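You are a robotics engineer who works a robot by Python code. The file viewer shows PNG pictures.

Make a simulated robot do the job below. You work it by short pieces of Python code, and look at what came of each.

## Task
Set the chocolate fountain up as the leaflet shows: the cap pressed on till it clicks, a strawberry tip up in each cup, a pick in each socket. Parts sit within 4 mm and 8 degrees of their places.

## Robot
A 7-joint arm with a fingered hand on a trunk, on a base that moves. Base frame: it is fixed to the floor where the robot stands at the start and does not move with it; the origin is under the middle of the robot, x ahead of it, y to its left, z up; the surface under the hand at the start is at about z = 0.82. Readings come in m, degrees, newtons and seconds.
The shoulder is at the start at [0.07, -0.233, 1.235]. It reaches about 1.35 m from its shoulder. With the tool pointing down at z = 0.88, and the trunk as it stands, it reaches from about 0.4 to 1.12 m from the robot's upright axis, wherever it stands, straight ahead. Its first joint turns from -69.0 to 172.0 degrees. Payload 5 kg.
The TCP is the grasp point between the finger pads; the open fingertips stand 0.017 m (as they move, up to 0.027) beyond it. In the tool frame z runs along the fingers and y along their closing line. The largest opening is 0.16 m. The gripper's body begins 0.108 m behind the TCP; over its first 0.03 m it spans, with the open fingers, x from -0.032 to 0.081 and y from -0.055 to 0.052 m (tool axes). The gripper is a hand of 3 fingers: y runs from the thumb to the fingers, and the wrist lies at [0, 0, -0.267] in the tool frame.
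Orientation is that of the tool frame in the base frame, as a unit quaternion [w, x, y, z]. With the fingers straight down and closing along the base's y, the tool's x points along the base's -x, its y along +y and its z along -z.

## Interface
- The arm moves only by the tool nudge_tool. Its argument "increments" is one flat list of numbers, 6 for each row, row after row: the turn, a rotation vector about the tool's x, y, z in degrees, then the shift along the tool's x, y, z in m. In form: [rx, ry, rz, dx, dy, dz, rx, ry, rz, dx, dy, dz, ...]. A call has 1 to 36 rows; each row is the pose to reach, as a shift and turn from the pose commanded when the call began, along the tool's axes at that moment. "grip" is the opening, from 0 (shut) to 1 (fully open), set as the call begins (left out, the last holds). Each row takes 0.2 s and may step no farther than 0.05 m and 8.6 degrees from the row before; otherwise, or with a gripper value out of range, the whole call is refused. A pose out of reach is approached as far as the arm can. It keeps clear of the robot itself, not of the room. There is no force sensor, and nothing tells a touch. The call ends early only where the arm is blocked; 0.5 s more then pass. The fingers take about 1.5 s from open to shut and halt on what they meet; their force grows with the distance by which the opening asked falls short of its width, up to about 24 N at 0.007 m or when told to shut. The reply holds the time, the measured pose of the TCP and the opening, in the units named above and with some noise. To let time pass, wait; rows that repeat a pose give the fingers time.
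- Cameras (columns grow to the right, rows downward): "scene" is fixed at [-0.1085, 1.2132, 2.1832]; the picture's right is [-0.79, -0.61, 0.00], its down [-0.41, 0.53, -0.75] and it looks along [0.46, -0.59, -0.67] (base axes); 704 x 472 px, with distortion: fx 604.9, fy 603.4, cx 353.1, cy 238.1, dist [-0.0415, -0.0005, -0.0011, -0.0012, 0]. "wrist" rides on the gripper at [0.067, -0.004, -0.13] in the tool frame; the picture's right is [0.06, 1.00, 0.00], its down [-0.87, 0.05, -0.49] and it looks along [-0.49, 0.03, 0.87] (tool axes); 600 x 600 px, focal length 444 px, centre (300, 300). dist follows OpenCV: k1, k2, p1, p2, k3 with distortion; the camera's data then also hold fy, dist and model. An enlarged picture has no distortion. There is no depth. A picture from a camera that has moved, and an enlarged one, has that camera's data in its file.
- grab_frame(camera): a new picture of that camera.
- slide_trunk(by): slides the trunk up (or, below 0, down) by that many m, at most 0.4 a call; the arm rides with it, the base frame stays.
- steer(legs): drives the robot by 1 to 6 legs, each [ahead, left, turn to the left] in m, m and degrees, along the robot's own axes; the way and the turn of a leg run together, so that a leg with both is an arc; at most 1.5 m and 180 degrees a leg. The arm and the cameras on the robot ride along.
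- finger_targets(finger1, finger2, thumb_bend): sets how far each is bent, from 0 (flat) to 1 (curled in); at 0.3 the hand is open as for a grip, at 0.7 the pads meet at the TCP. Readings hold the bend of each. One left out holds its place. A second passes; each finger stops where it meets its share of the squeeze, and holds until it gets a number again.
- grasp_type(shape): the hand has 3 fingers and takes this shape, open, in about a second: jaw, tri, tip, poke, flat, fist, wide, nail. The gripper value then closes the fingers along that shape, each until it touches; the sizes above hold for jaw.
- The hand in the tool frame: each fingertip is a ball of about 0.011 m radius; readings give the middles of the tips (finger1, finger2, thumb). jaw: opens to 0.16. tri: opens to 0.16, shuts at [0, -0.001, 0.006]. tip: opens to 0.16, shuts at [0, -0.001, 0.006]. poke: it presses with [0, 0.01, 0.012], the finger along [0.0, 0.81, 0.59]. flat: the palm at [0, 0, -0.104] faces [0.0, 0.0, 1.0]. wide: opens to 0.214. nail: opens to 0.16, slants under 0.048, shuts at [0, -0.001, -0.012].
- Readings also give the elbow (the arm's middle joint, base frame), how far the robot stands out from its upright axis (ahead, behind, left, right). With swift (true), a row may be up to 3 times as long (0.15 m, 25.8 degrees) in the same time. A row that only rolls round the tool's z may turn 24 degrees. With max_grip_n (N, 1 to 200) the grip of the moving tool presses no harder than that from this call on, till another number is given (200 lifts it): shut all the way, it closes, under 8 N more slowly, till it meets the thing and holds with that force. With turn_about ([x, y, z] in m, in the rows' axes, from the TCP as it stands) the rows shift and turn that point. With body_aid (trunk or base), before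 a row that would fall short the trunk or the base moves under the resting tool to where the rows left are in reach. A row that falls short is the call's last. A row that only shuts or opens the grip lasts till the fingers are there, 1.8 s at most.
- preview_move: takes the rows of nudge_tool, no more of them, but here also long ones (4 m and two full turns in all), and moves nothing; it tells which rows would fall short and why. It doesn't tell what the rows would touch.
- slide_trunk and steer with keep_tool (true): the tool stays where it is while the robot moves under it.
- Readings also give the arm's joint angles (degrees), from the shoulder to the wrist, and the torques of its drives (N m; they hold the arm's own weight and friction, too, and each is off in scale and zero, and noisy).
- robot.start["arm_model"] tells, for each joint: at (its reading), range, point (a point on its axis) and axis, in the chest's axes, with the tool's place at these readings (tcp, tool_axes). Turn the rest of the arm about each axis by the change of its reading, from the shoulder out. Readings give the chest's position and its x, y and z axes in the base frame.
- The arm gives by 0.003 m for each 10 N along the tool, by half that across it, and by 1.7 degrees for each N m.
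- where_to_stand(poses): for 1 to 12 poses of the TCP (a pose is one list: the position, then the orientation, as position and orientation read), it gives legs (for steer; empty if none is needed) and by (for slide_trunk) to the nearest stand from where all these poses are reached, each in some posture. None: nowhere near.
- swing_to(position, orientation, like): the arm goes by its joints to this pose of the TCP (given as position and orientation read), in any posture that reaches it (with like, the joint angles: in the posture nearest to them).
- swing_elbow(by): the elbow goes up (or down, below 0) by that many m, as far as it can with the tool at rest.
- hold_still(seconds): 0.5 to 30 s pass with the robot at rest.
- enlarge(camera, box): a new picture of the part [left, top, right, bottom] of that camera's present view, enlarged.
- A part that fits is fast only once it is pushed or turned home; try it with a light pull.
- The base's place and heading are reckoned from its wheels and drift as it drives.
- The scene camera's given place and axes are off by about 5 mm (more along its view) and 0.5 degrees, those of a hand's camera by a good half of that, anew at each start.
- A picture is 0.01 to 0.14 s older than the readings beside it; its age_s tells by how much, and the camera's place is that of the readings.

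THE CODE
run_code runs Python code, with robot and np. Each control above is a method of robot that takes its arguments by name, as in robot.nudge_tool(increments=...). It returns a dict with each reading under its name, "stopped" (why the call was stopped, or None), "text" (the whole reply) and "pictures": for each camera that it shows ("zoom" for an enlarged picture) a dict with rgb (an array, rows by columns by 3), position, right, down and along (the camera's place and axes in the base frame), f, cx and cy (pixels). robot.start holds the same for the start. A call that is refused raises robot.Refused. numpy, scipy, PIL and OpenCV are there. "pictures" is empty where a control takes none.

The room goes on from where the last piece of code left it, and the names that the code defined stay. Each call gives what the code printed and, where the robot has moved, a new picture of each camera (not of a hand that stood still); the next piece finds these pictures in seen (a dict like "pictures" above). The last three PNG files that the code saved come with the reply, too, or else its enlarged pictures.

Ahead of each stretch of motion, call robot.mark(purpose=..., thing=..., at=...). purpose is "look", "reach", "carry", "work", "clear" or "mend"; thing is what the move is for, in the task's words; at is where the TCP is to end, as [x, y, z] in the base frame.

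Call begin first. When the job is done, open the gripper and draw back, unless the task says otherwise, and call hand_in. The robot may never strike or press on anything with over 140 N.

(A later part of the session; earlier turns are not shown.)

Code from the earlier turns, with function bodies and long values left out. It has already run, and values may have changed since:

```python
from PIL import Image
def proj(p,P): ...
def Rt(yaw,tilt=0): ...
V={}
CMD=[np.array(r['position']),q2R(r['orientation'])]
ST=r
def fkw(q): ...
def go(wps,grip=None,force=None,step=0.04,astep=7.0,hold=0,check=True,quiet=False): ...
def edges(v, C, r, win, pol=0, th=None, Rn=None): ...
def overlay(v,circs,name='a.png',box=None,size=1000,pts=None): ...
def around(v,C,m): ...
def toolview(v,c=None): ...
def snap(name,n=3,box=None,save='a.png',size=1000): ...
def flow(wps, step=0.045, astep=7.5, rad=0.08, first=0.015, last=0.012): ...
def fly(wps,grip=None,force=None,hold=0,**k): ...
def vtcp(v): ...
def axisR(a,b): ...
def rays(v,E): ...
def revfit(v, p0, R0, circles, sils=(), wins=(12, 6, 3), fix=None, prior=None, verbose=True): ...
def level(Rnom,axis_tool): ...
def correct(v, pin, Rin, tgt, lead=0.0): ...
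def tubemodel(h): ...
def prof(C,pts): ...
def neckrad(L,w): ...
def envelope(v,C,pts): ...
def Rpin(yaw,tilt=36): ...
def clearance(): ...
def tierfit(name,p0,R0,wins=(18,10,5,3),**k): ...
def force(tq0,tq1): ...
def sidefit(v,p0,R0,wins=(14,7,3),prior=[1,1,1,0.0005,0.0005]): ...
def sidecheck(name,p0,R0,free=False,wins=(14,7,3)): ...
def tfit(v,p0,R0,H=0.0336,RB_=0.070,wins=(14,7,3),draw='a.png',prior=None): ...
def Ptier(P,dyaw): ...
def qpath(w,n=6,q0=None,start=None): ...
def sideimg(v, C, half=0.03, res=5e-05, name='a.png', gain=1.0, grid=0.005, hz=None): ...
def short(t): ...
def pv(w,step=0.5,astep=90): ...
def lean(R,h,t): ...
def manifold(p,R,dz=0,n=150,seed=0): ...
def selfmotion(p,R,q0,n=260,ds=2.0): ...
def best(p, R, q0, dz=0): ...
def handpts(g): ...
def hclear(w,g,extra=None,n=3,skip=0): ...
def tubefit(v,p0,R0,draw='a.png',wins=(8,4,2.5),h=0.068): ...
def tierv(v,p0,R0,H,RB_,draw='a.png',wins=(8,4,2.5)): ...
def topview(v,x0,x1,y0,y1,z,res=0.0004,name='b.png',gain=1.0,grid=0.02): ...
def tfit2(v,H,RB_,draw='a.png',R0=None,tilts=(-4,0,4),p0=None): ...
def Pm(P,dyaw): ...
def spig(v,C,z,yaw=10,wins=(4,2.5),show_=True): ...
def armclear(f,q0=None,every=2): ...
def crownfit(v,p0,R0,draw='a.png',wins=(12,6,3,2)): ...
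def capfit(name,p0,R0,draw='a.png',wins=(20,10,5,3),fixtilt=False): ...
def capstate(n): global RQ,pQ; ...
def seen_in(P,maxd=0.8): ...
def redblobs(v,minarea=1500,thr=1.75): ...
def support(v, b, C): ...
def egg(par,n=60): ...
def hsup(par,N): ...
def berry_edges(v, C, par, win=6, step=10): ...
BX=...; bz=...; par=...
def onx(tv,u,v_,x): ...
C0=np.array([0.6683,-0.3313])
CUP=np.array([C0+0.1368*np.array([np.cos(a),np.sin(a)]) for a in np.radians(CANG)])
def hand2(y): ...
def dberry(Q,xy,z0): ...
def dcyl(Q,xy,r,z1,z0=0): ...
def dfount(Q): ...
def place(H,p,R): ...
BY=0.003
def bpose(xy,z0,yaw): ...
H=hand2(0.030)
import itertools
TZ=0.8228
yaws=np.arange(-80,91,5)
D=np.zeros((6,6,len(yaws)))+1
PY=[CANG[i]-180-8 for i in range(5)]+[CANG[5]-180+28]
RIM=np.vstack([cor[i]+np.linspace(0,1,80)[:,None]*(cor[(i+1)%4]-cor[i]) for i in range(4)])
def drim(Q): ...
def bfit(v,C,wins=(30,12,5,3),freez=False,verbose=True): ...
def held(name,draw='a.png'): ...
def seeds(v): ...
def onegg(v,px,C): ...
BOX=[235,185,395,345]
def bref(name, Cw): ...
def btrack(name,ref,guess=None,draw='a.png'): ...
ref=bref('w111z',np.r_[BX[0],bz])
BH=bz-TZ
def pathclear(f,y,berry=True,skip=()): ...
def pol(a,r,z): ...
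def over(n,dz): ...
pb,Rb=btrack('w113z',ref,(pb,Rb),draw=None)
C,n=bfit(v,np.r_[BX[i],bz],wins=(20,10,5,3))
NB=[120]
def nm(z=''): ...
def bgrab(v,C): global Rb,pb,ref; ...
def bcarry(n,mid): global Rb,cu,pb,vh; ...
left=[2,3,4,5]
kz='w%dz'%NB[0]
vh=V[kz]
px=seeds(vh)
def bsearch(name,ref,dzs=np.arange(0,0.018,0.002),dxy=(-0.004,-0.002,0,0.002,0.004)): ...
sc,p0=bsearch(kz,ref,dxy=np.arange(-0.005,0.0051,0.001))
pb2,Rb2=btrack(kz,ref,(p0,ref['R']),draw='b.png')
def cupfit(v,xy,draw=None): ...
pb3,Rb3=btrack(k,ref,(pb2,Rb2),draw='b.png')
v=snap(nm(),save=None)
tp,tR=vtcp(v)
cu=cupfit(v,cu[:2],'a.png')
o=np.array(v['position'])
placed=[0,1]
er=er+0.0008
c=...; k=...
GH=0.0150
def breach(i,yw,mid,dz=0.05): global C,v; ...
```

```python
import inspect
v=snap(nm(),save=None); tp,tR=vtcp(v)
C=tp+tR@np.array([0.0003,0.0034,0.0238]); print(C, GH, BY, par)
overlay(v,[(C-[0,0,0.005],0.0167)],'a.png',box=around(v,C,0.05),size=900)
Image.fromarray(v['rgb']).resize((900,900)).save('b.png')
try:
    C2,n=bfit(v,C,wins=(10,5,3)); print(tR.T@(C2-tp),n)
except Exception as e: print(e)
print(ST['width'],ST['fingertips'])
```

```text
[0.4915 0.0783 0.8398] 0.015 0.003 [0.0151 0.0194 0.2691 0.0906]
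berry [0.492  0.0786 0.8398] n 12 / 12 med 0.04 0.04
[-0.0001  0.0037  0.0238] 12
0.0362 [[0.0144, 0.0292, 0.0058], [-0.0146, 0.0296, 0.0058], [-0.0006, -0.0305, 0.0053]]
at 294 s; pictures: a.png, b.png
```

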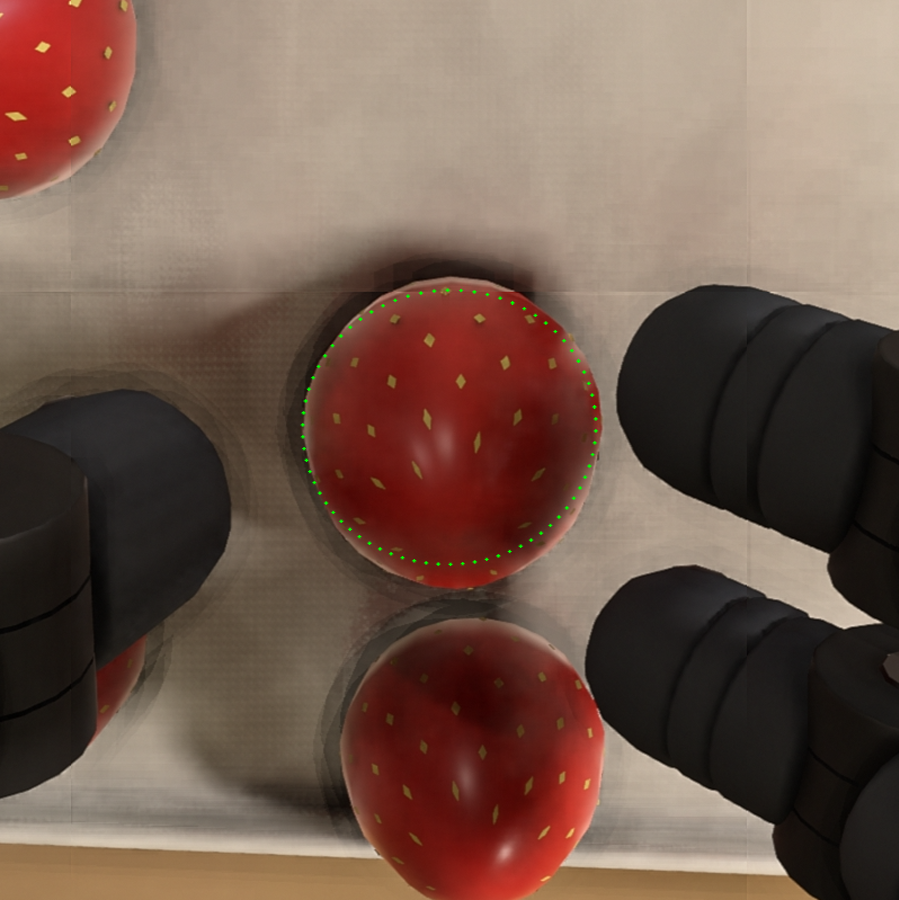

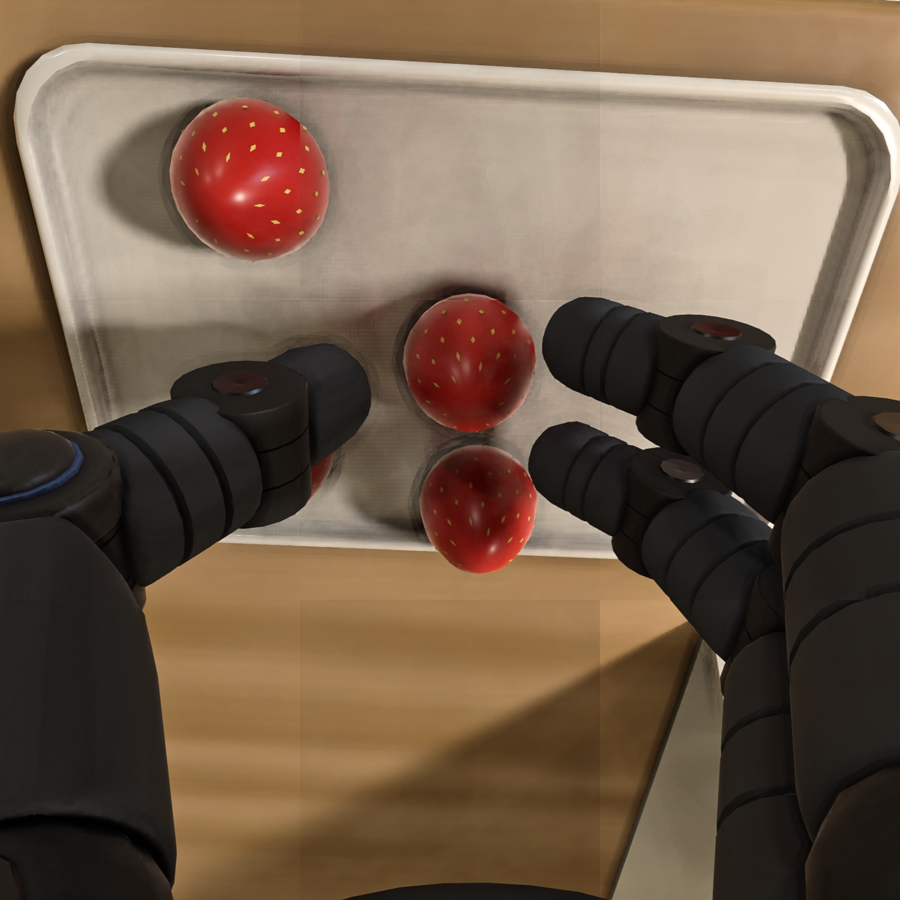

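```python
def bgrab(v,C,F=4):
    global ref,pb,Rb
    tp,tR=vtcp(v); d=tR.T@(C-tp)-np.array([0,0.0025,0.0039]); R=CMD[1]; p=CMD[0]+tR@d
    go([(p+[0,0,0.005],R,0.014),(p,R)])
    go([(p,R)],grip=0,force=F,hold=4)
    assert 0.017<ST['width']<0.030, ST['width']
    k=nm('z'); vv=snap(k,n=1,box=BOX,save=None); tp,tR=vtcp(vv)
    tips=np.array(ST['fingertips']); pb=np.array([0.0,(tips[0,1]+tips[1,1])/4+tips[2,1]/2+0.0032,0.0040])
    Cw=tp+tR@pb; px=seeds(vv); M=onegg(vv,px,Cw); ok=~np.isnan(M[:,0]); ref=dict(M=M[ok],p=pb,R=tR.T); Rb=tR.T; print('held',pb.round(4),len(ref['M']),tips)
    Image.fromarray(vv['rgb']).save('b.png')
C=tp+tR@np.array([0.0001,0.0036,0.0238])
bgrab(v,C)
left.remove(2)
```

```text
t 295.2 stopped None tcp [0.4905 0.0764 0.8432] err mm [ 1.6  0.6 -0.7] (read [-1.8  1.2  0.9] ) rot [-0.14  0.02  0.13] w 0.0366 bend [0.61, 0.61, 0.61] 
   q [68.6, 45.2, -120.1, 127.6, -60.3, -39.0, 80.8] tq [26.12, 9.19, 13.92, 10.44, 0.35, -0.26, 0.2] tips [[0.0144, 0.0292, 0.0058], [-0.0146, 0.0296, 0.0058], [-0.0006, -0.0305, 0.0053]]
t 296.9 stopped None tcp [0.4908 0.0763 0.8434] err mm [ 1.9  0.4 -0.5] (read [-1.5  1.   1. ] ) rot [-0.17  0.01  0.13] w 0.0235 bend [0.64, 0.64, 0.64] 
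   q [68.6, 45.2, -120.1, 127.6, -60.4, -39.0, 80.8] tq [26.33, 8.45, 13.94, 10.31, 0.4, -0.24, 0.2] tips [[0.0149, 0.0231, 0.0065], [-0.0152, 0.0227, 0.0058], [-0.0004, -0.0241, 0.0056]]
held [0.     0.0026 0.004 ] 24 [[ 0.0149  0.0231  0.0065]
 [-0.0152  0.0227  0.0058]
 [-0.0004 -0.0241  0.0056]]
at 297 s; pictures: scene, wrist, b.png
```

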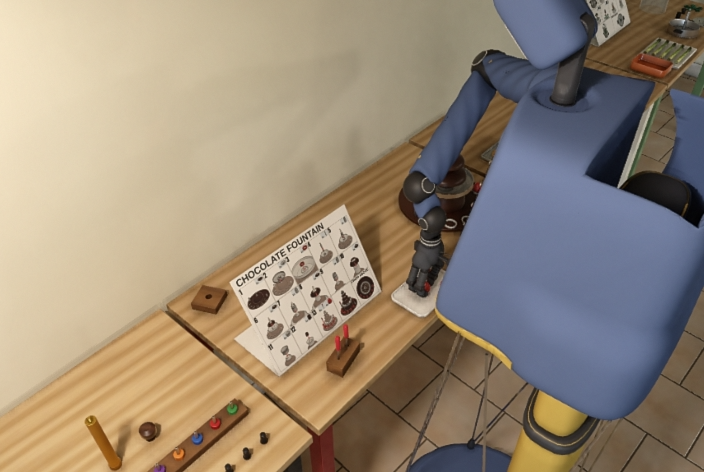

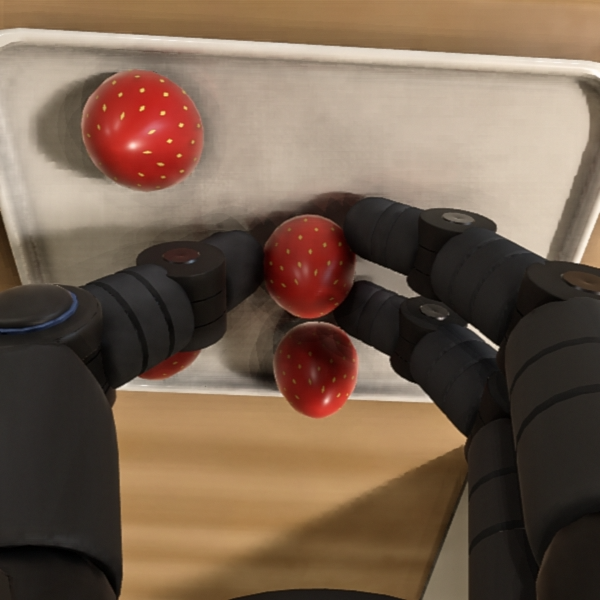

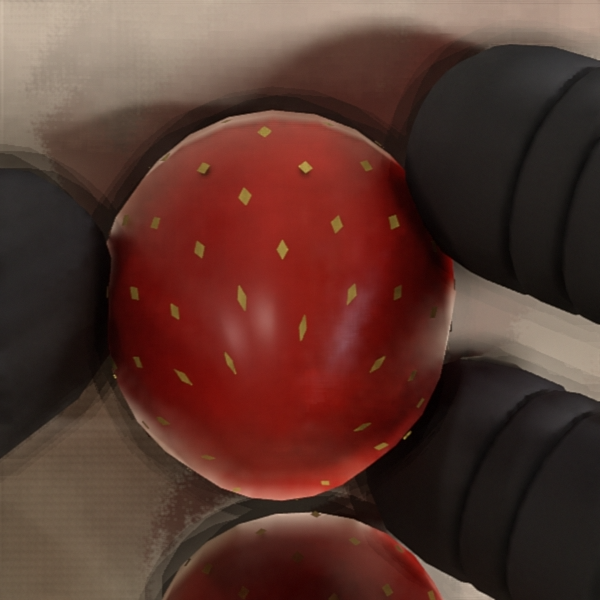

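```python
def bcarry(n,mid,dz=0.013):
    global pb,Rb,cu,vh
    w=[(CMD[0]+[0,0,0.062],CMD[1])]+mid+[over(n,0.045),over(n,dz)]
    f=flow(w,rad=0.035,first=0.009,last=0.008); c=pathclear(f,0.023); print(len(f),c); assert c.min()>=3
    robot.mark(purpose='carry',thing='strawberry',at=list(map(float,over(n,0)[0])))
    fly(w,rad=0.035,first=0.009,last=0.008)
    k=nm('z'); vz=snap(k,n=1,box=BOX,save='b.png',size=600); pb2,Rb=btrack(k,ref,draw=None)
    vh=snap(nm(),save=None)
    print('pb2',pb2)
    pb=np.r_[pb2[:2],0.5*(pb[2]+pb2[2])]
    cu=cupfit(vh,CUP[n]); tp,tR=vtcp(vh); print('berry - cup mm',((tp+tR@pb-cu)*1000).round(1))
    overlay(vh,[(cu,0.0212),(cu+[0,0,0.0048],0.0176)],'a.png',box=around(vh,cu,0.06),size=900)
mid=[(np.array([0.48,-0.10,0.908]),Rt(-4,0))]
w=[(CMD[0]+[0,0,0.062],CMD[1])]+mid+[over(2,0.045),over(2,0.013)]
f=flow(w,rad=0.035,first=0.009,last=0.008); print(len(f),pathclear(f,0.023))
for p,R,_ in f: print(p.round(3), round(np.hypot(*(p[:2]-C0)),3))
```

```text
14 [ 6 14 28 27 38 60 91 89 63 44 26 12 10  9]
[0.489 0.076 0.857] 0.445
[0.489 0.075 0.885] 0.444
[0.487 0.043 0.906] 0.416
[ 0.485 -0.001  0.907] 0.377
[ 0.483 -0.046  0.907] 0.341
[ 0.482 -0.09   0.908] 0.305
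[ 0.487 -0.134  0.907] 0.268
[ 0.496 -0.177  0.905] 0.231
[ 0.505 -0.22   0.903] 0.197
[ 0.514 -0.263  0.902] 0.168
[ 0.523 -0.305  0.9  ] 0.147
[ 0.53  -0.337  0.895] 0.138
[ 0.532 -0.346  0.877] 0.137
[ 0.532 -0.346  0.867] 0.137
at 297 s; pictures: none, as the robot has not moved
```

```python
bcarry(2,mid)
```

```text
14 [ 6 14 28 27 38 60 91 89 63 44 26 12 10  9]
t 300.2 stopped None tcp [ 0.5319 -0.3461  0.8666] err mm [ 0.1 -0.6  0. ] (read [-0.5 -0.7  1. ] ) rot [-0.13 -0.27 -0.11] w 0.0235 bend [0.64, 0.64, 0.64] 
   q [77.6, 85.0, -120.5, 109.4, -48.9, -14.6, 22.3] tq [10.63, 10.52, 17.83, 3.61, 0.44, -0.3, 0.24] tips [[0.0149, 0.0231, 0.0065], [-0.0152, 0.0227, 0.0058], [-0.0004, -0.0241, 0.0056]]
 seeds 22 / 24 rms 0.18 in hand [-0.0002  0.0026  0.0042] moved mm [-0.2  0.   0.2] centre [ 0.5322 -0.3436  0.8624] tilt 0.6 [-0.008 -0.005]
pb2 [-0.0002  0.0026  0.0042]
cup [ 0.5328 -0.344   0.8325] 61
berry - cup mm [-0.6  0.4 30. ]
at 300 s; pictures: scene, wrist, b.png, a.png
```

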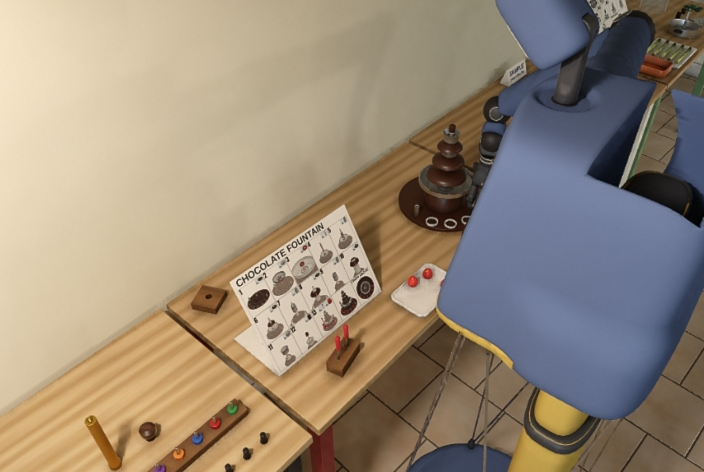

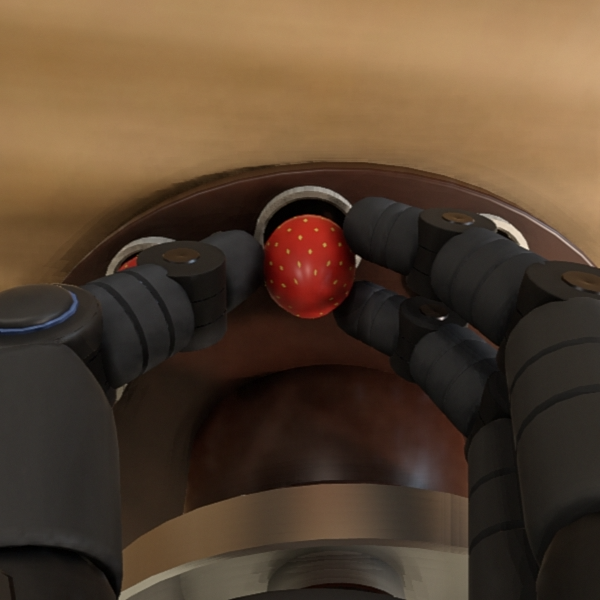

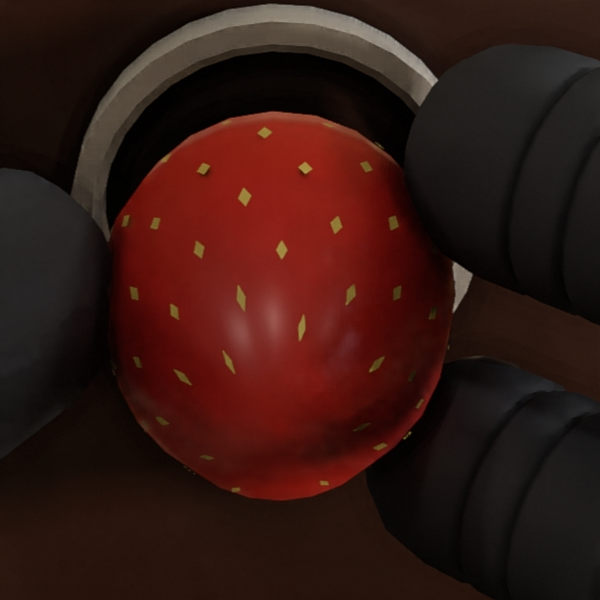

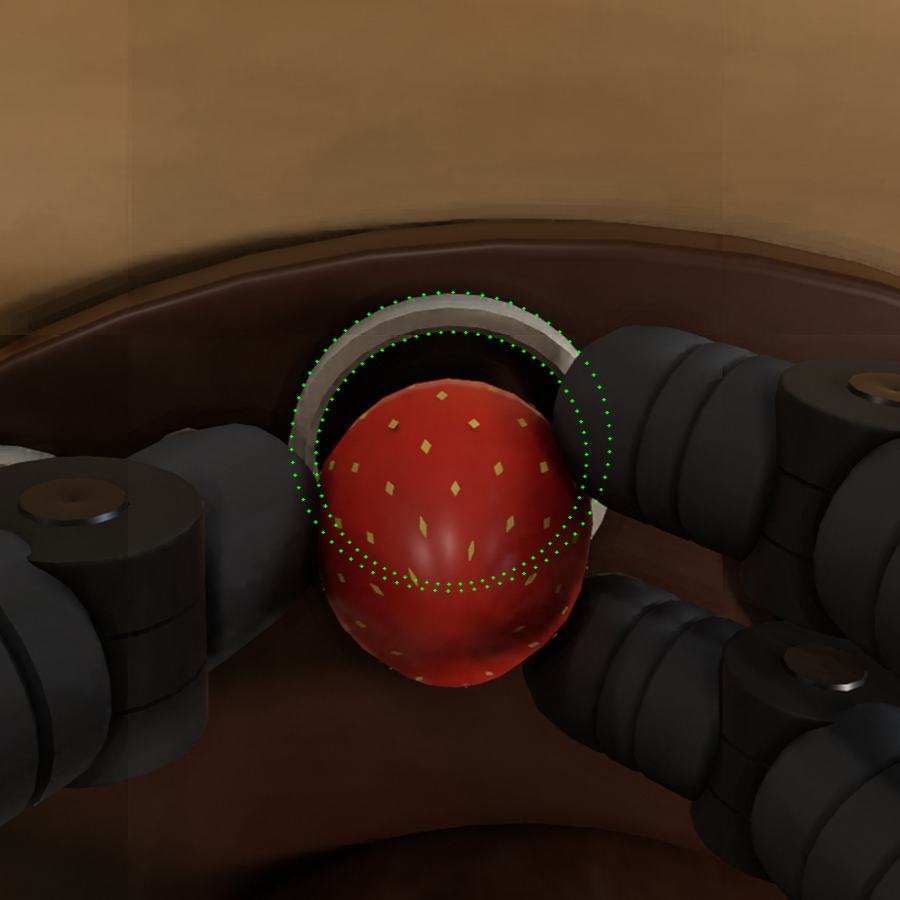

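```python
def bset(n,g=0.23):
    global vs
    tp,tR=vtcp(vh); d=cu+[0,0,BH+0.0008]-(tp+tR@pb); p=CMD[0]+d; R=CMD[1]
    go([(p+[0,0,0.004],R,0.010),(p,R)])
    robot.mark(purpose='clear',thing='strawberry',at=list(map(float,p+[0,0,0.05])))
    go([(p,R)],grip=g,hold=2)
    placed.append(n)
    vs=snap(nm(),save=None); tp,tR=vtcp(vs); c2=cupfit(vs,CUP[n])
    overlay(vs,[(c2,0.0212),(c2+[0,0,0.012],0.0167)],'a.png',box=around(vs,c2+[0,0,0.01],0.05),size=800)
bset(2)
```

```text
t 300.9 stopped None tcp [ 0.5322 -0.3452  0.8575] err mm [-0.2  0.8  3. ] (read [0.2 0.7 3.1] ) rot [ 0.15 -0.07 -0.02] w 0.0243 bend [0.65, 0.64, 0.64] 
   q [76.5, 84.2, -120.6, 108.2, -47.7, -14.0, 22.0] tq [8.6, 11.46, 14.89, 2.31, 0.81, -0.78, 0.18] tips [[0.0153, 0.0222, 0.0045], [-0.0152, 0.0227, 0.0058], [-0.0004, -0.0241, 0.0056]]
t 302.5 stopped None tcp [ 0.5335 -0.3457  0.8543] err mm [ 1.1  0.3 -0.2] (read [ 0.5 -0.3  0.2] ) rot [ 0.03 -0.16  0.  ] w 0.0357 bend [0.6, 0.61, 0.61] 
   q [76.4, 84.0, -120.7, 108.2, -47.4, -14.5, 22.1] tq [11.2, 12.14, 16.87, 3.71, 0.42, -0.15, 0.15] tips [[0.0147, 0.0295, 0.0068], [-0.015, 0.0295, 0.007], [0.0002, -0.0305, 0.0055]]
cup [ 0.5337 -0.3436  0.8325] 55
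at 303 s; pictures: scene, wrist, a.png
```

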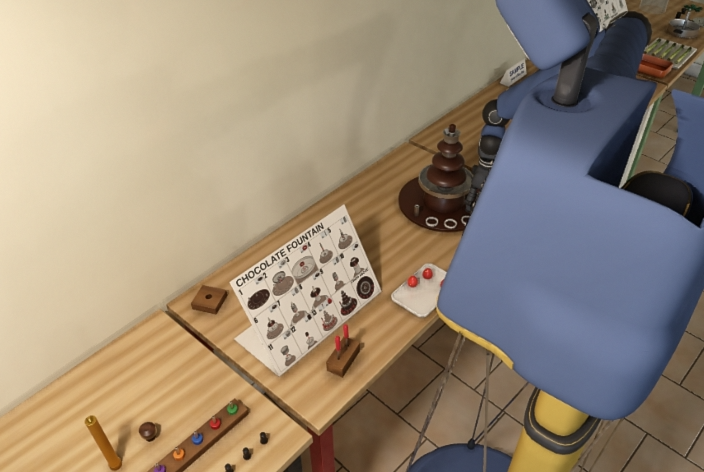

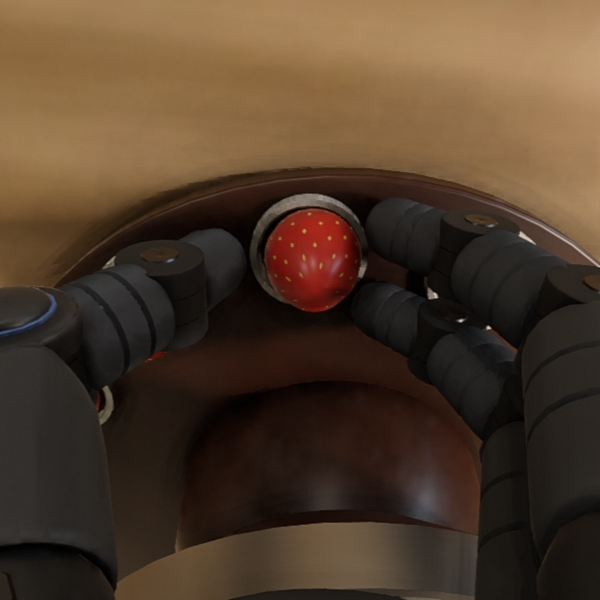

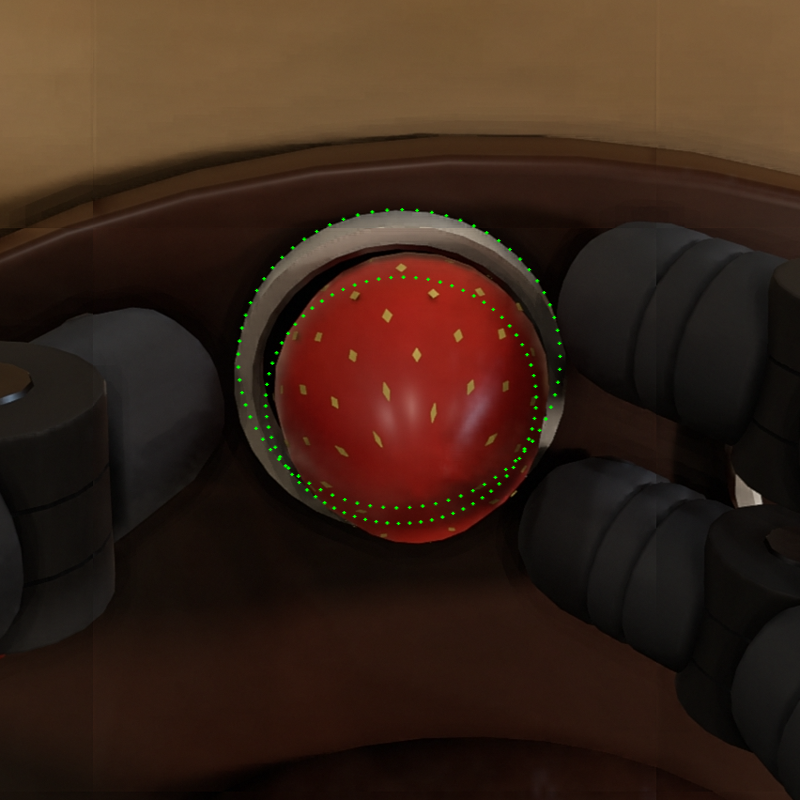

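```python
k=nm('z'); vz=snap(k,n=1,box=BOX,save=None)
g=bsearch(k,ref,dzs=np.arange(-0.002,0.008,0.001),dxy=np.arange(-0.003,0.0031,0.001)); print(g)
p2,R2=btrack(k,ref,guess=(g[1],ref['R']),draw='a.png')
tp,tR=vtcp(vz); c2=cupfit(vs,CUP[2]); tps,tRs=vtcp(vs); print('berry-cup',((tps+tRs@p2-c2)*1000).round(1))
```

```text
(np.float64(20.90329443970427), array([0.003 , 0.0036, 0.002 ]))
 seeds 23 / 24 rms 1.21 in hand [0.0026 0.0039 0.0028] moved mm [ 2.6  1.3 -1.2] centre [ 0.5311 -0.3416  0.8514] tilt 1.0 [-0.017  0.001]
cup [ 0.5337 -0.3436  0.8325] 55
berry-cup [-2.6  1.9 18.9]
at 303 s; pictures: a.png
```

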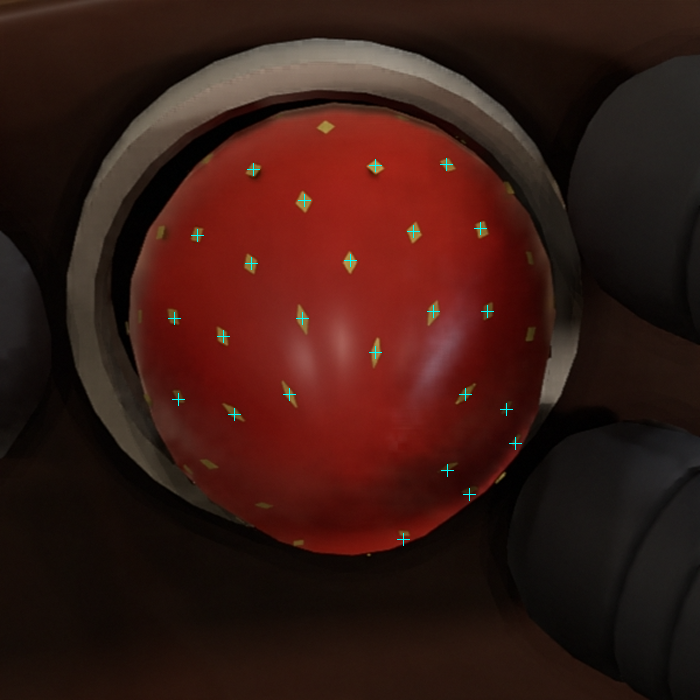

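```python
def breach(i,yw,mid,dz=0.05):
    global v,C
    p,R=bpose(BX[i],TZ,yw)
    w=[(CMD[0]+[0,0,dz],CMD[1])]+mid+[(p+[0,0,0.06],R),(p+[0,0,0.020],R)]
    f=flow(w,rad=0.035,first=0.012,last=0.008); c=pathclear(f,0.0295,berry=False); print(len(f),c); assert c.min()>=0
    robot.mark(purpose='reach',thing='strawberry',at=list(map(float,p)))
    fly(w,grip=0.24 if ST['width']<0.034 else None,rad=0.035,first=0.012,last=0.008)
    v=snap(nm(),save=None); tp,tR=vtcp(v); C,n=bfit(v,np.r_[BX[i],bz],wins=(20,10,5,3)); print('in tool',tR.T@(C-tp))
    overlay(v,[(C-[0,0,0.005],0.0167)],box=around(v,C,0.06),size=800)
print(placed,left)
breach(3,15,[(np.array([0.495,-0.13,0.908]),Rt(5,0))])
```

```text
[0, 1, 2] [3, 4, 5]
14 [ 4 12 18 34 48 68 93 63 40 31 28 25 14  9]
t 305.8 stopped None tcp [0.5337 0.0776 0.8638] err mm [0.2 0.8 0. ] (read [ 0.7 -0.8  0.1] ) rot [-0.13  0.11  0.06] w 0.0357 bend [0.6, 0.61, 0.61] 
   q [72.3, 45.0, -118.6, 126.1, -62.1, -33.8, 60.8] tq [28.39, 8.31, 15.42, 9.25, 0.47, -0.27, 0.14] tips [[0.0147, 0.0295, 0.0068], [-0.015, 0.0295, 0.007], [0.0002, -0.0305, 0.0055]]
few edges 1
in tool [0.0002 0.0034 0.0239]
at 306 s; pictures: scene, wrist, a.png
```

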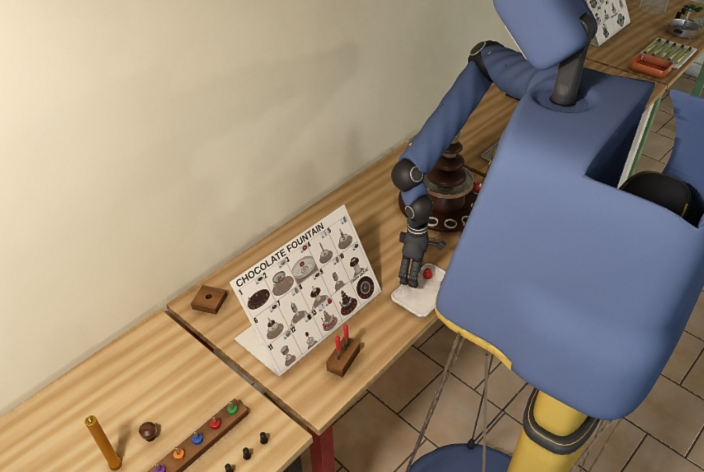

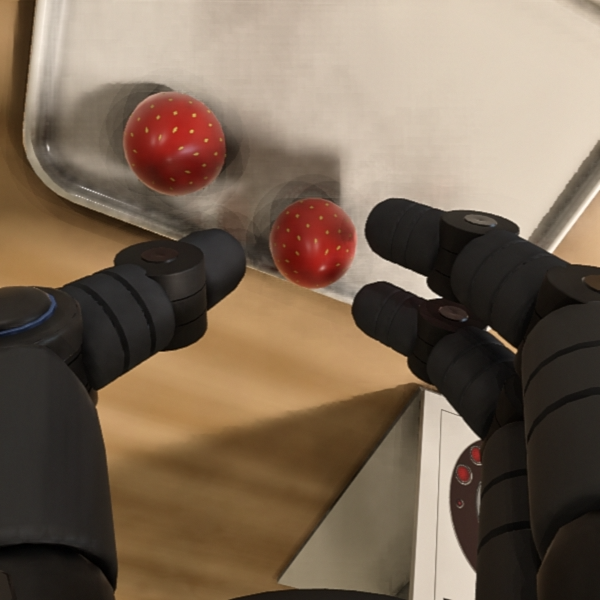

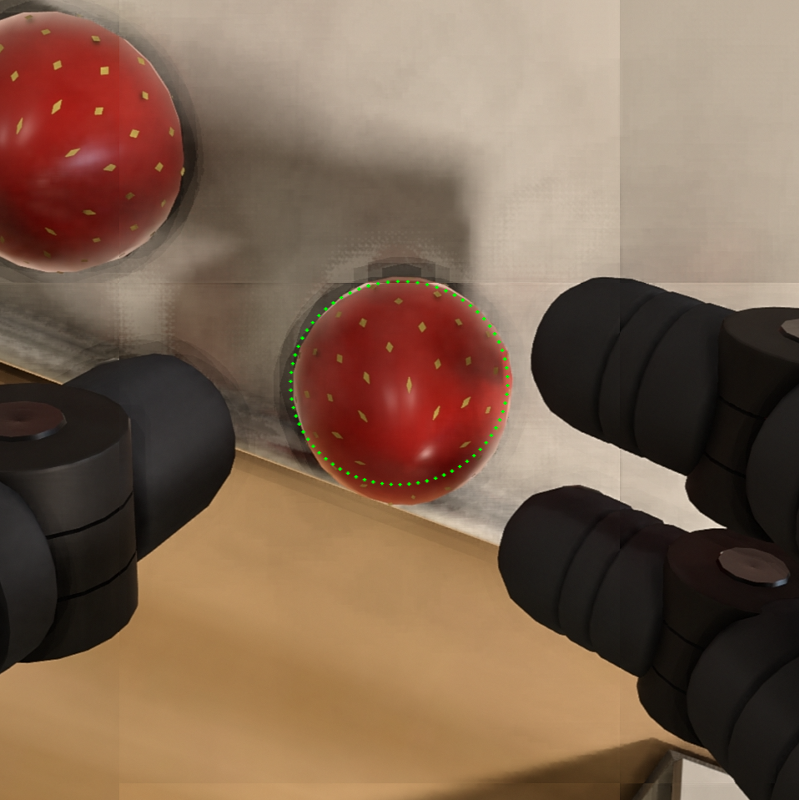

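```python
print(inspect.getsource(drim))
from scipy import ndimage as ndi
def bcen(v,C,draw=None):
    im=v['rgb'].astype(float); red=(im[...,0]-im[...,1])/(im[...,0]+im[...,1]+10)
    m=ndi.gaussian_filter(red,1)>0.27; m=ndi.binary_fill_holes(ndi.binary_opening(m,iterations=3))
    u,w_=proj(v,[C])[0]; lab,n=ndi.label(m); k=lab[int(w_),int(u)]; mm=lab==k
    ys,xs=np.nonzero(mm); c=np.array([xs.mean()+.5,ys.mean()+.5])
    d=rays(v,c[None])[0]; o=np.array(v['position']); P=o+d*(C[2]-o[2])/d[2]
    req=np.sqrt(len(xs)/np.pi)/v['f']*np.linalg.norm(P-o)
    if draw:
        a=v['rgb'].copy(); a[mm^ndi.binary_erosion(mm)]=(0,255,0); Image.fromarray(a[ys.min()-60:ys.max()+60,xs.min()-60:xs.max()+60]).resize((700,700)).save(draw)
    return P,req
ks=[k for k in V if k.startswith('w')][-5:]; print(ks)
for k in ks:
    vv=V[k]; tp_,tR_=vtcp(vv); print(k,tp_.round(4))
P,req=bcen(v,C,'a.png'); tp,tR=vtcp(v); print(P,req,tR.T@(P-tp))
vv=V[ks[1]]; tp_,tR_=vtcp(vv); P_,req_=bcen(vv,np.r_[0.4915,0.0783,bz],'b.png'); print(P_,req_,tR_.T@(P_-tp_))
```

```text
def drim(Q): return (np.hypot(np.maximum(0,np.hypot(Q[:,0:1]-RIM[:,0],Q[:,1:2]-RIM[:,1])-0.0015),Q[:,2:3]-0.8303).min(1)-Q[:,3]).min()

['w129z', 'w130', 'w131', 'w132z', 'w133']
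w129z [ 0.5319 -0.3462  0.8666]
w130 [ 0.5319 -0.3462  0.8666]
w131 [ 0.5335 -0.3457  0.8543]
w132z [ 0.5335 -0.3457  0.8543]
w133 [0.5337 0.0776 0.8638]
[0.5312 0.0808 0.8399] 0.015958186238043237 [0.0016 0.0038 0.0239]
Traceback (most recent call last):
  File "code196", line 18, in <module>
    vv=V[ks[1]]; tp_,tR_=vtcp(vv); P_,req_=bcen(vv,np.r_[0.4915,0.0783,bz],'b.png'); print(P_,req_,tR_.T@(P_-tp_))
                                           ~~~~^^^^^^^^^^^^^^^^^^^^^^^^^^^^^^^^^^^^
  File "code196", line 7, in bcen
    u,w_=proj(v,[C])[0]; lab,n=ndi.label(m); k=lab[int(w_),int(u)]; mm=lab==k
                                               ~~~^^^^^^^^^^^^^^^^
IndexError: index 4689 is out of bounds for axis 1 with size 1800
at 306 s; pictures: a.png
```

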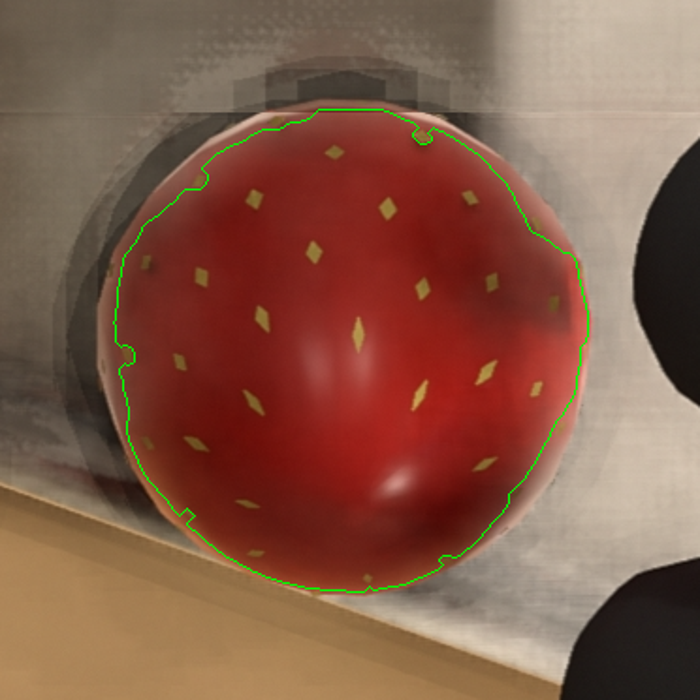

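```python
for k in [k for k in V if k.startswith('w')][-9:-4]:
    vv=V[k]; tp_,tR_=vtcp(vv); print(k,tp_.round(4))
    if abs(tp_[2]-0.8637)<0.001 and not k.endswith('z'):
        P_,req_=bcen(vv,np.r_[0.4915,0.0783,bz]); print(P_,req_,tR_.T@(P_-tp_))
p,R=bpose(BX[3],TZ,15)
for y in (0.0305,0.027,0.023): print(y, drim(place(hand2(y),p,R)))
```

```text
w125 [ 0.5539 -0.4084  0.8684]
w126 [0.4915 0.0749 0.8637]
[0.4894 0.0787 0.8399] 0.016137548815451243 [0.0024 0.0036 0.0238]
w127 [0.4915 0.0749 0.8637]
[0.4894 0.0787 0.8399] 0.016124243014724947 [0.0024 0.0036 0.0238]
w128z [0.4908 0.0762 0.8434]
w129z [ 0.5319 -0.3462  0.8666]
0.0305 0.0015115791389205442
0.027 0.002302408653850594
0.023 0.0022371352284584305
at 306 s; pictures: none, as the robot has not moved
```

```python
tp,tR=vtcp(v); C=tp+tR@np.array([-0.0004,0.0038,0.0237])
bgrab(v,C); left.remove(3)
mid=[(np.array([0.505,-0.10,0.908]),Rt(-8,0))]
w=[(CMD[0]+[0,0,0.062],CMD[1])]+mid+[over(3,0.045),over(3,0.013)]
f=flow(w,rad=0.035,first=0.009,last=0.008); print(len(f),pathclear(f,0.023))
```

```text
t 306.6 stopped None tcp [0.5339 0.077  0.8494] err mm [ 0.3 -1.1  5.4] (read [ 1.  -0.6  5.7] ) rot [-0.67 -0.36 -0.07] w 0.0377 bend [0.6, 0.61, 0.6] 
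   q [71.5, 44.0, -119.3, 124.6, -61.2, -34.8, 60.3] tq [23.82, 6.3, 12.2, 5.85, 1.61, -0.03, 0.09] tips [[0.0148, 0.0298, 0.0072], [-0.015, 0.0295, 0.007], [0.0002, -0.0305, 0.0055]]
t 308.8 stopped None tcp [0.5339 0.0778 0.8481] err mm [ 0.3 -0.3  4.1] (read [ 0.3 -1.   5.7] ) rot [-0.98 -0.26  0.12] w 0.0289 bend [0.67, 0.67, 0.6] 
   q [71.5, 43.8, -119.4, 124.5, -61.5, -34.9, 60.5] tq [24.66, 6.0, 13.54, 6.05, 1.85, -0.22, 0.16] tips [[0.0154, 0.0167, 0.0049], [-0.0153, 0.0182, 0.0068], [0.0, -0.0293, 0.0045]]
held [ 0.     -0.0027  0.004 ] 19 [[ 0.0154  0.0167  0.0049]
 [-0.0153  0.0182  0.0068]
 [ 0.     -0.0293  0.0045]]
13 [14 22 30 21 28 51 76 91 66 39 16 11 11]
at 309 s; pictures: scene, wrist, b.png
```

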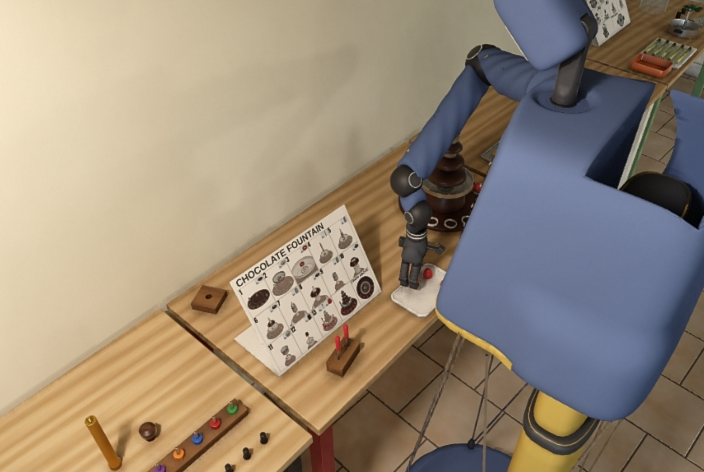

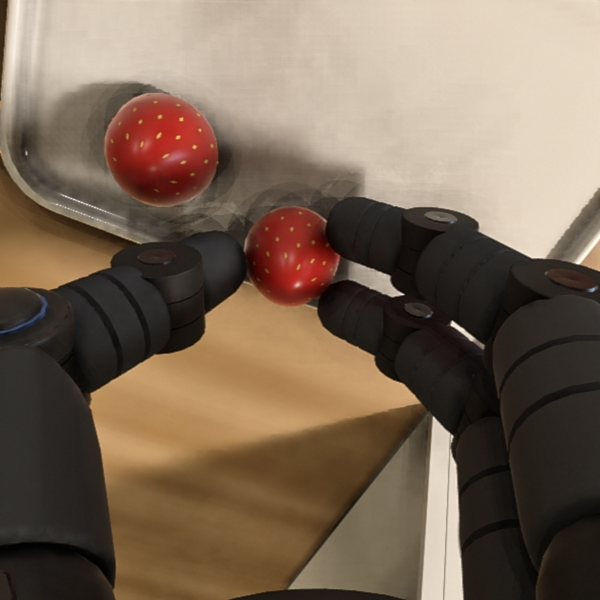

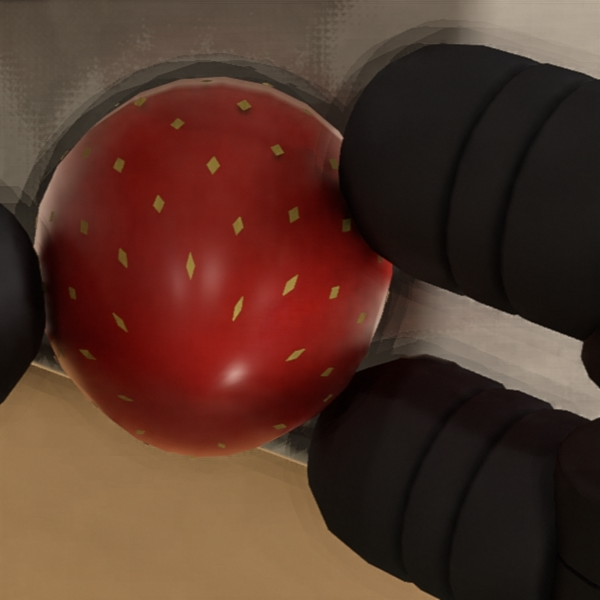

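```python
v2=snap(nm(),save=None); tp,tR=vtcp(v2); print(tp)
tips=np.array(ST['fingertips']); print([ (tp+tR@t).round(4) for t in tips])
print(RIM.shape, RIM[np.argsort(np.hypot(RIM[:,0]-0.54,RIM[:,1]-0.06))[:3]])
overlay(V['w133'],[],'a.png',pts=np.c_[RIM[:,:2],np.full(len(RIM),0.8303)],size=1200)
overlay(v2,[],'b.png',pts=np.c_[RIM[:,:2],np.full(len(RIM),0.8303)],size=1200)
```

```text
[0.5339 0.0778 0.8481]
[array([0.5147, 0.0898, 0.8429]), array([0.5439, 0.0992, 0.841 ]), array([0.5415, 0.0494, 0.8441])]
(320, 2) [[0.5518 0.0588]
 [0.552  0.0613]
 [0.5517 0.0563]]
at 309 s; pictures: a.png, b.png
```

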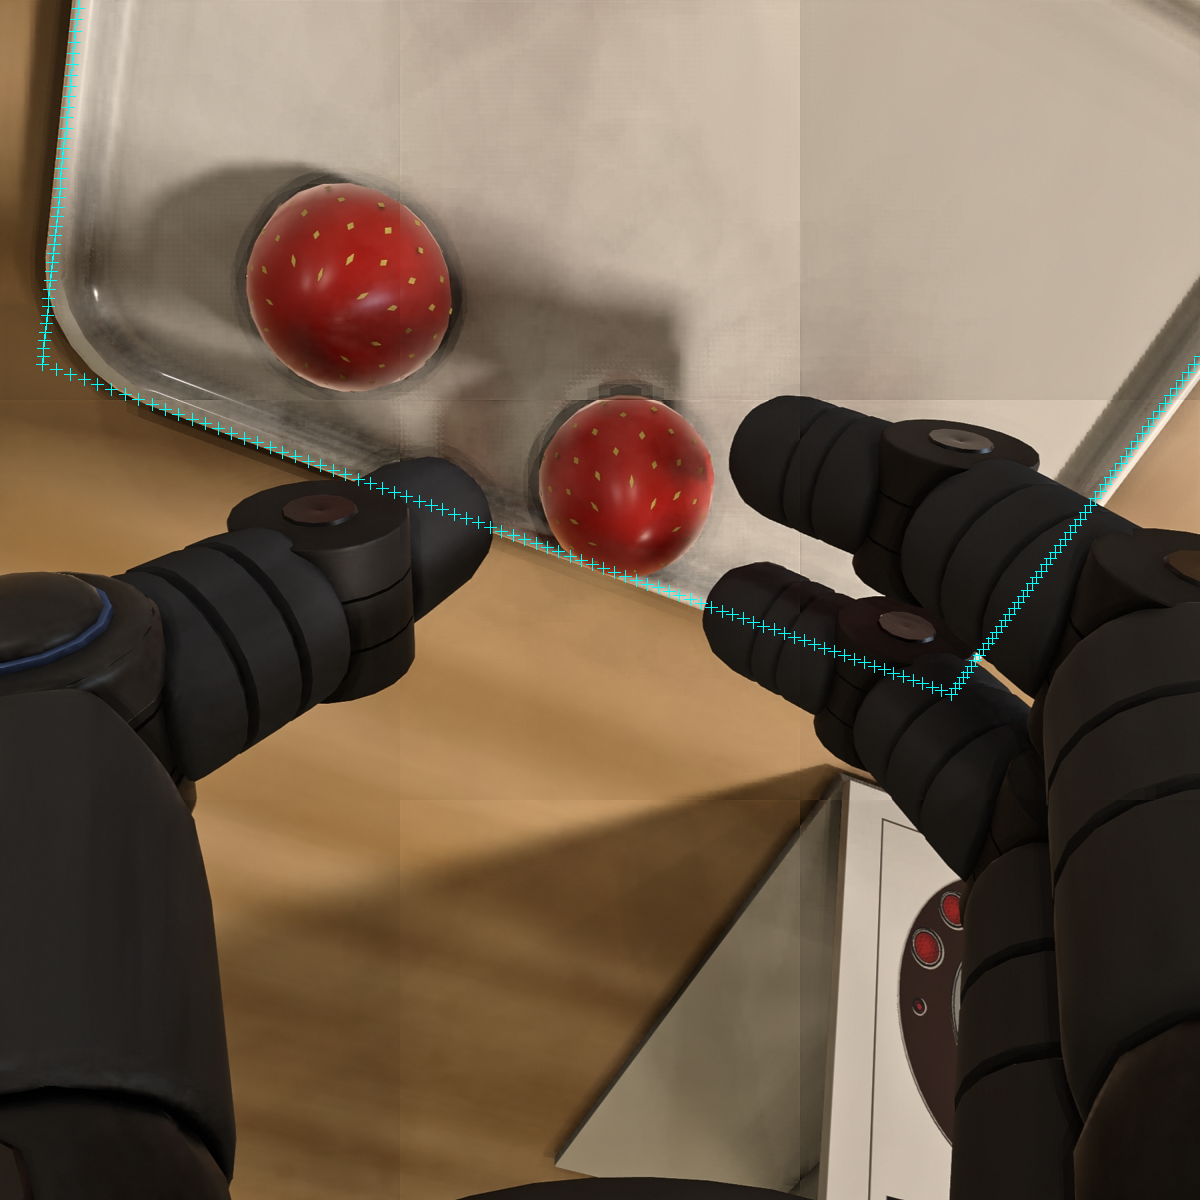

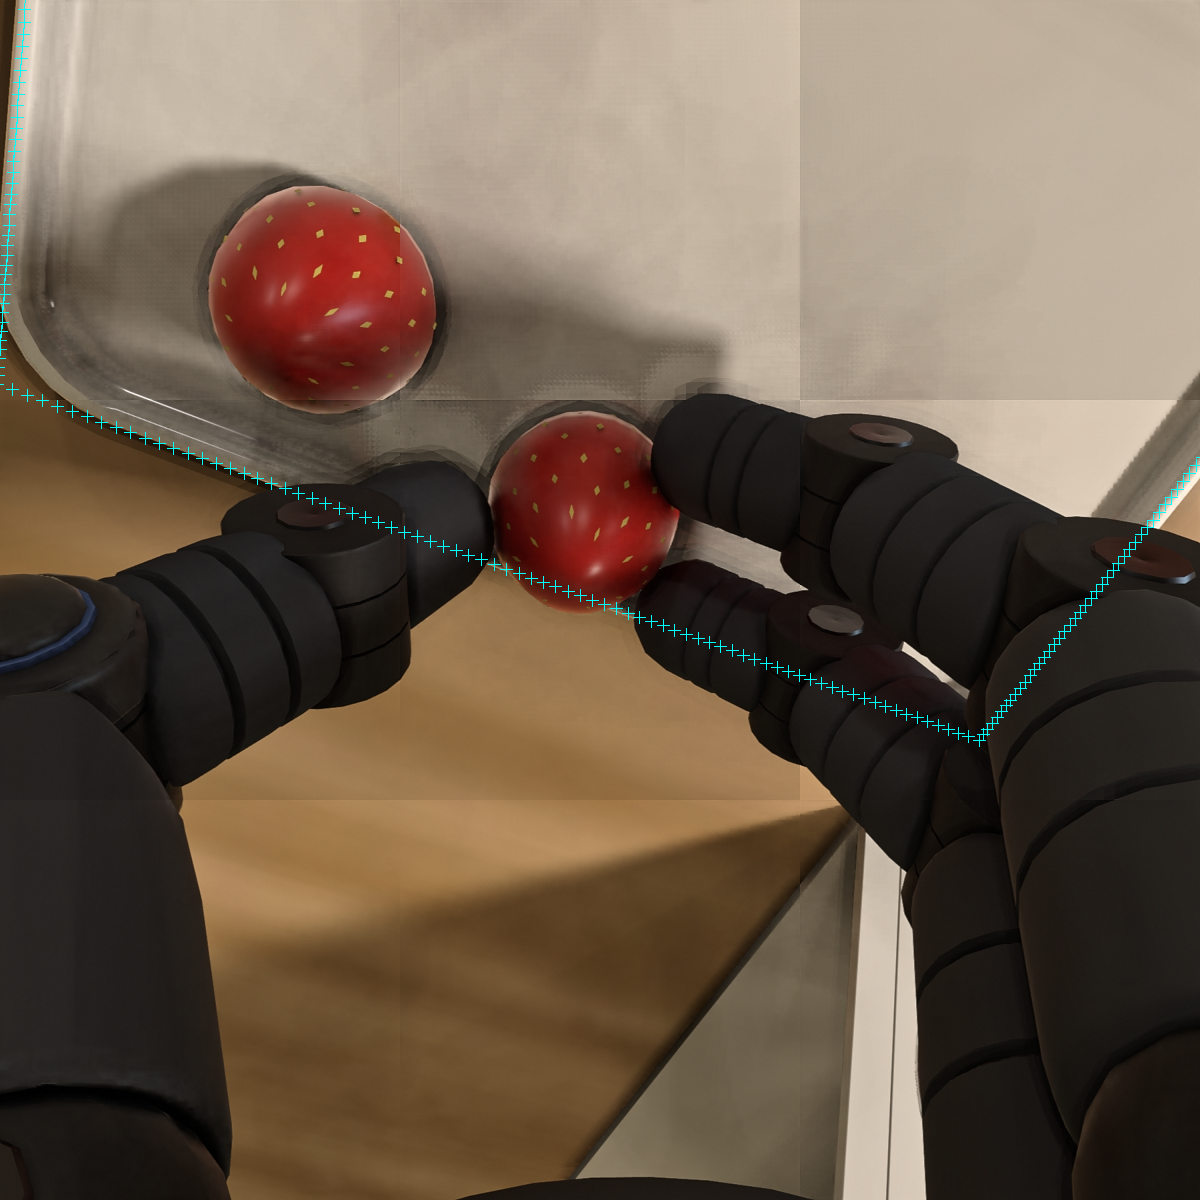

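```python
R=CMD[1]; p=CMD[0].copy(); p[2]=0.8481
q=p+[-0.012,0.012,0]
robot.mark(purpose='mend',thing='strawberry',at=list(map(float,q)))
go([(p+[0,0,0.0025],R),(q+[0,0,0.0025],R,0.009),(q,R)])
print(ST['fingertips'])
k=nm('z'); vz=snap(k,n=1,box=BOX,save='b.png',size=600)
```

```text
t 310.7 stopped None tcp [0.5214 0.0899 0.8471] err mm [-0.2 -0.2 -1. ] (read [ 1.6 -1.   0.3] ) rot [-0.06  0.14  0.03] w 0.0226 bend [0.68, 0.68, 0.61] 
   q [70.6, 43.1, -119.1, 125.4, -61.4, -35.6, 61.8] tq [27.53, 6.84, 14.8, 9.65, 0.54, -0.16, 0.2] tips [[0.0151, 0.0143, 0.0059], [-0.015, 0.0144, 0.0058], [0.0003, -0.0283, 0.0052]]
[[0.0151, 0.0143, 0.0059], [-0.015, 0.0144, 0.0058], [0.0003, -0.0283, 0.0052]]
at 311 s; pictures: scene, wrist, b.png
```

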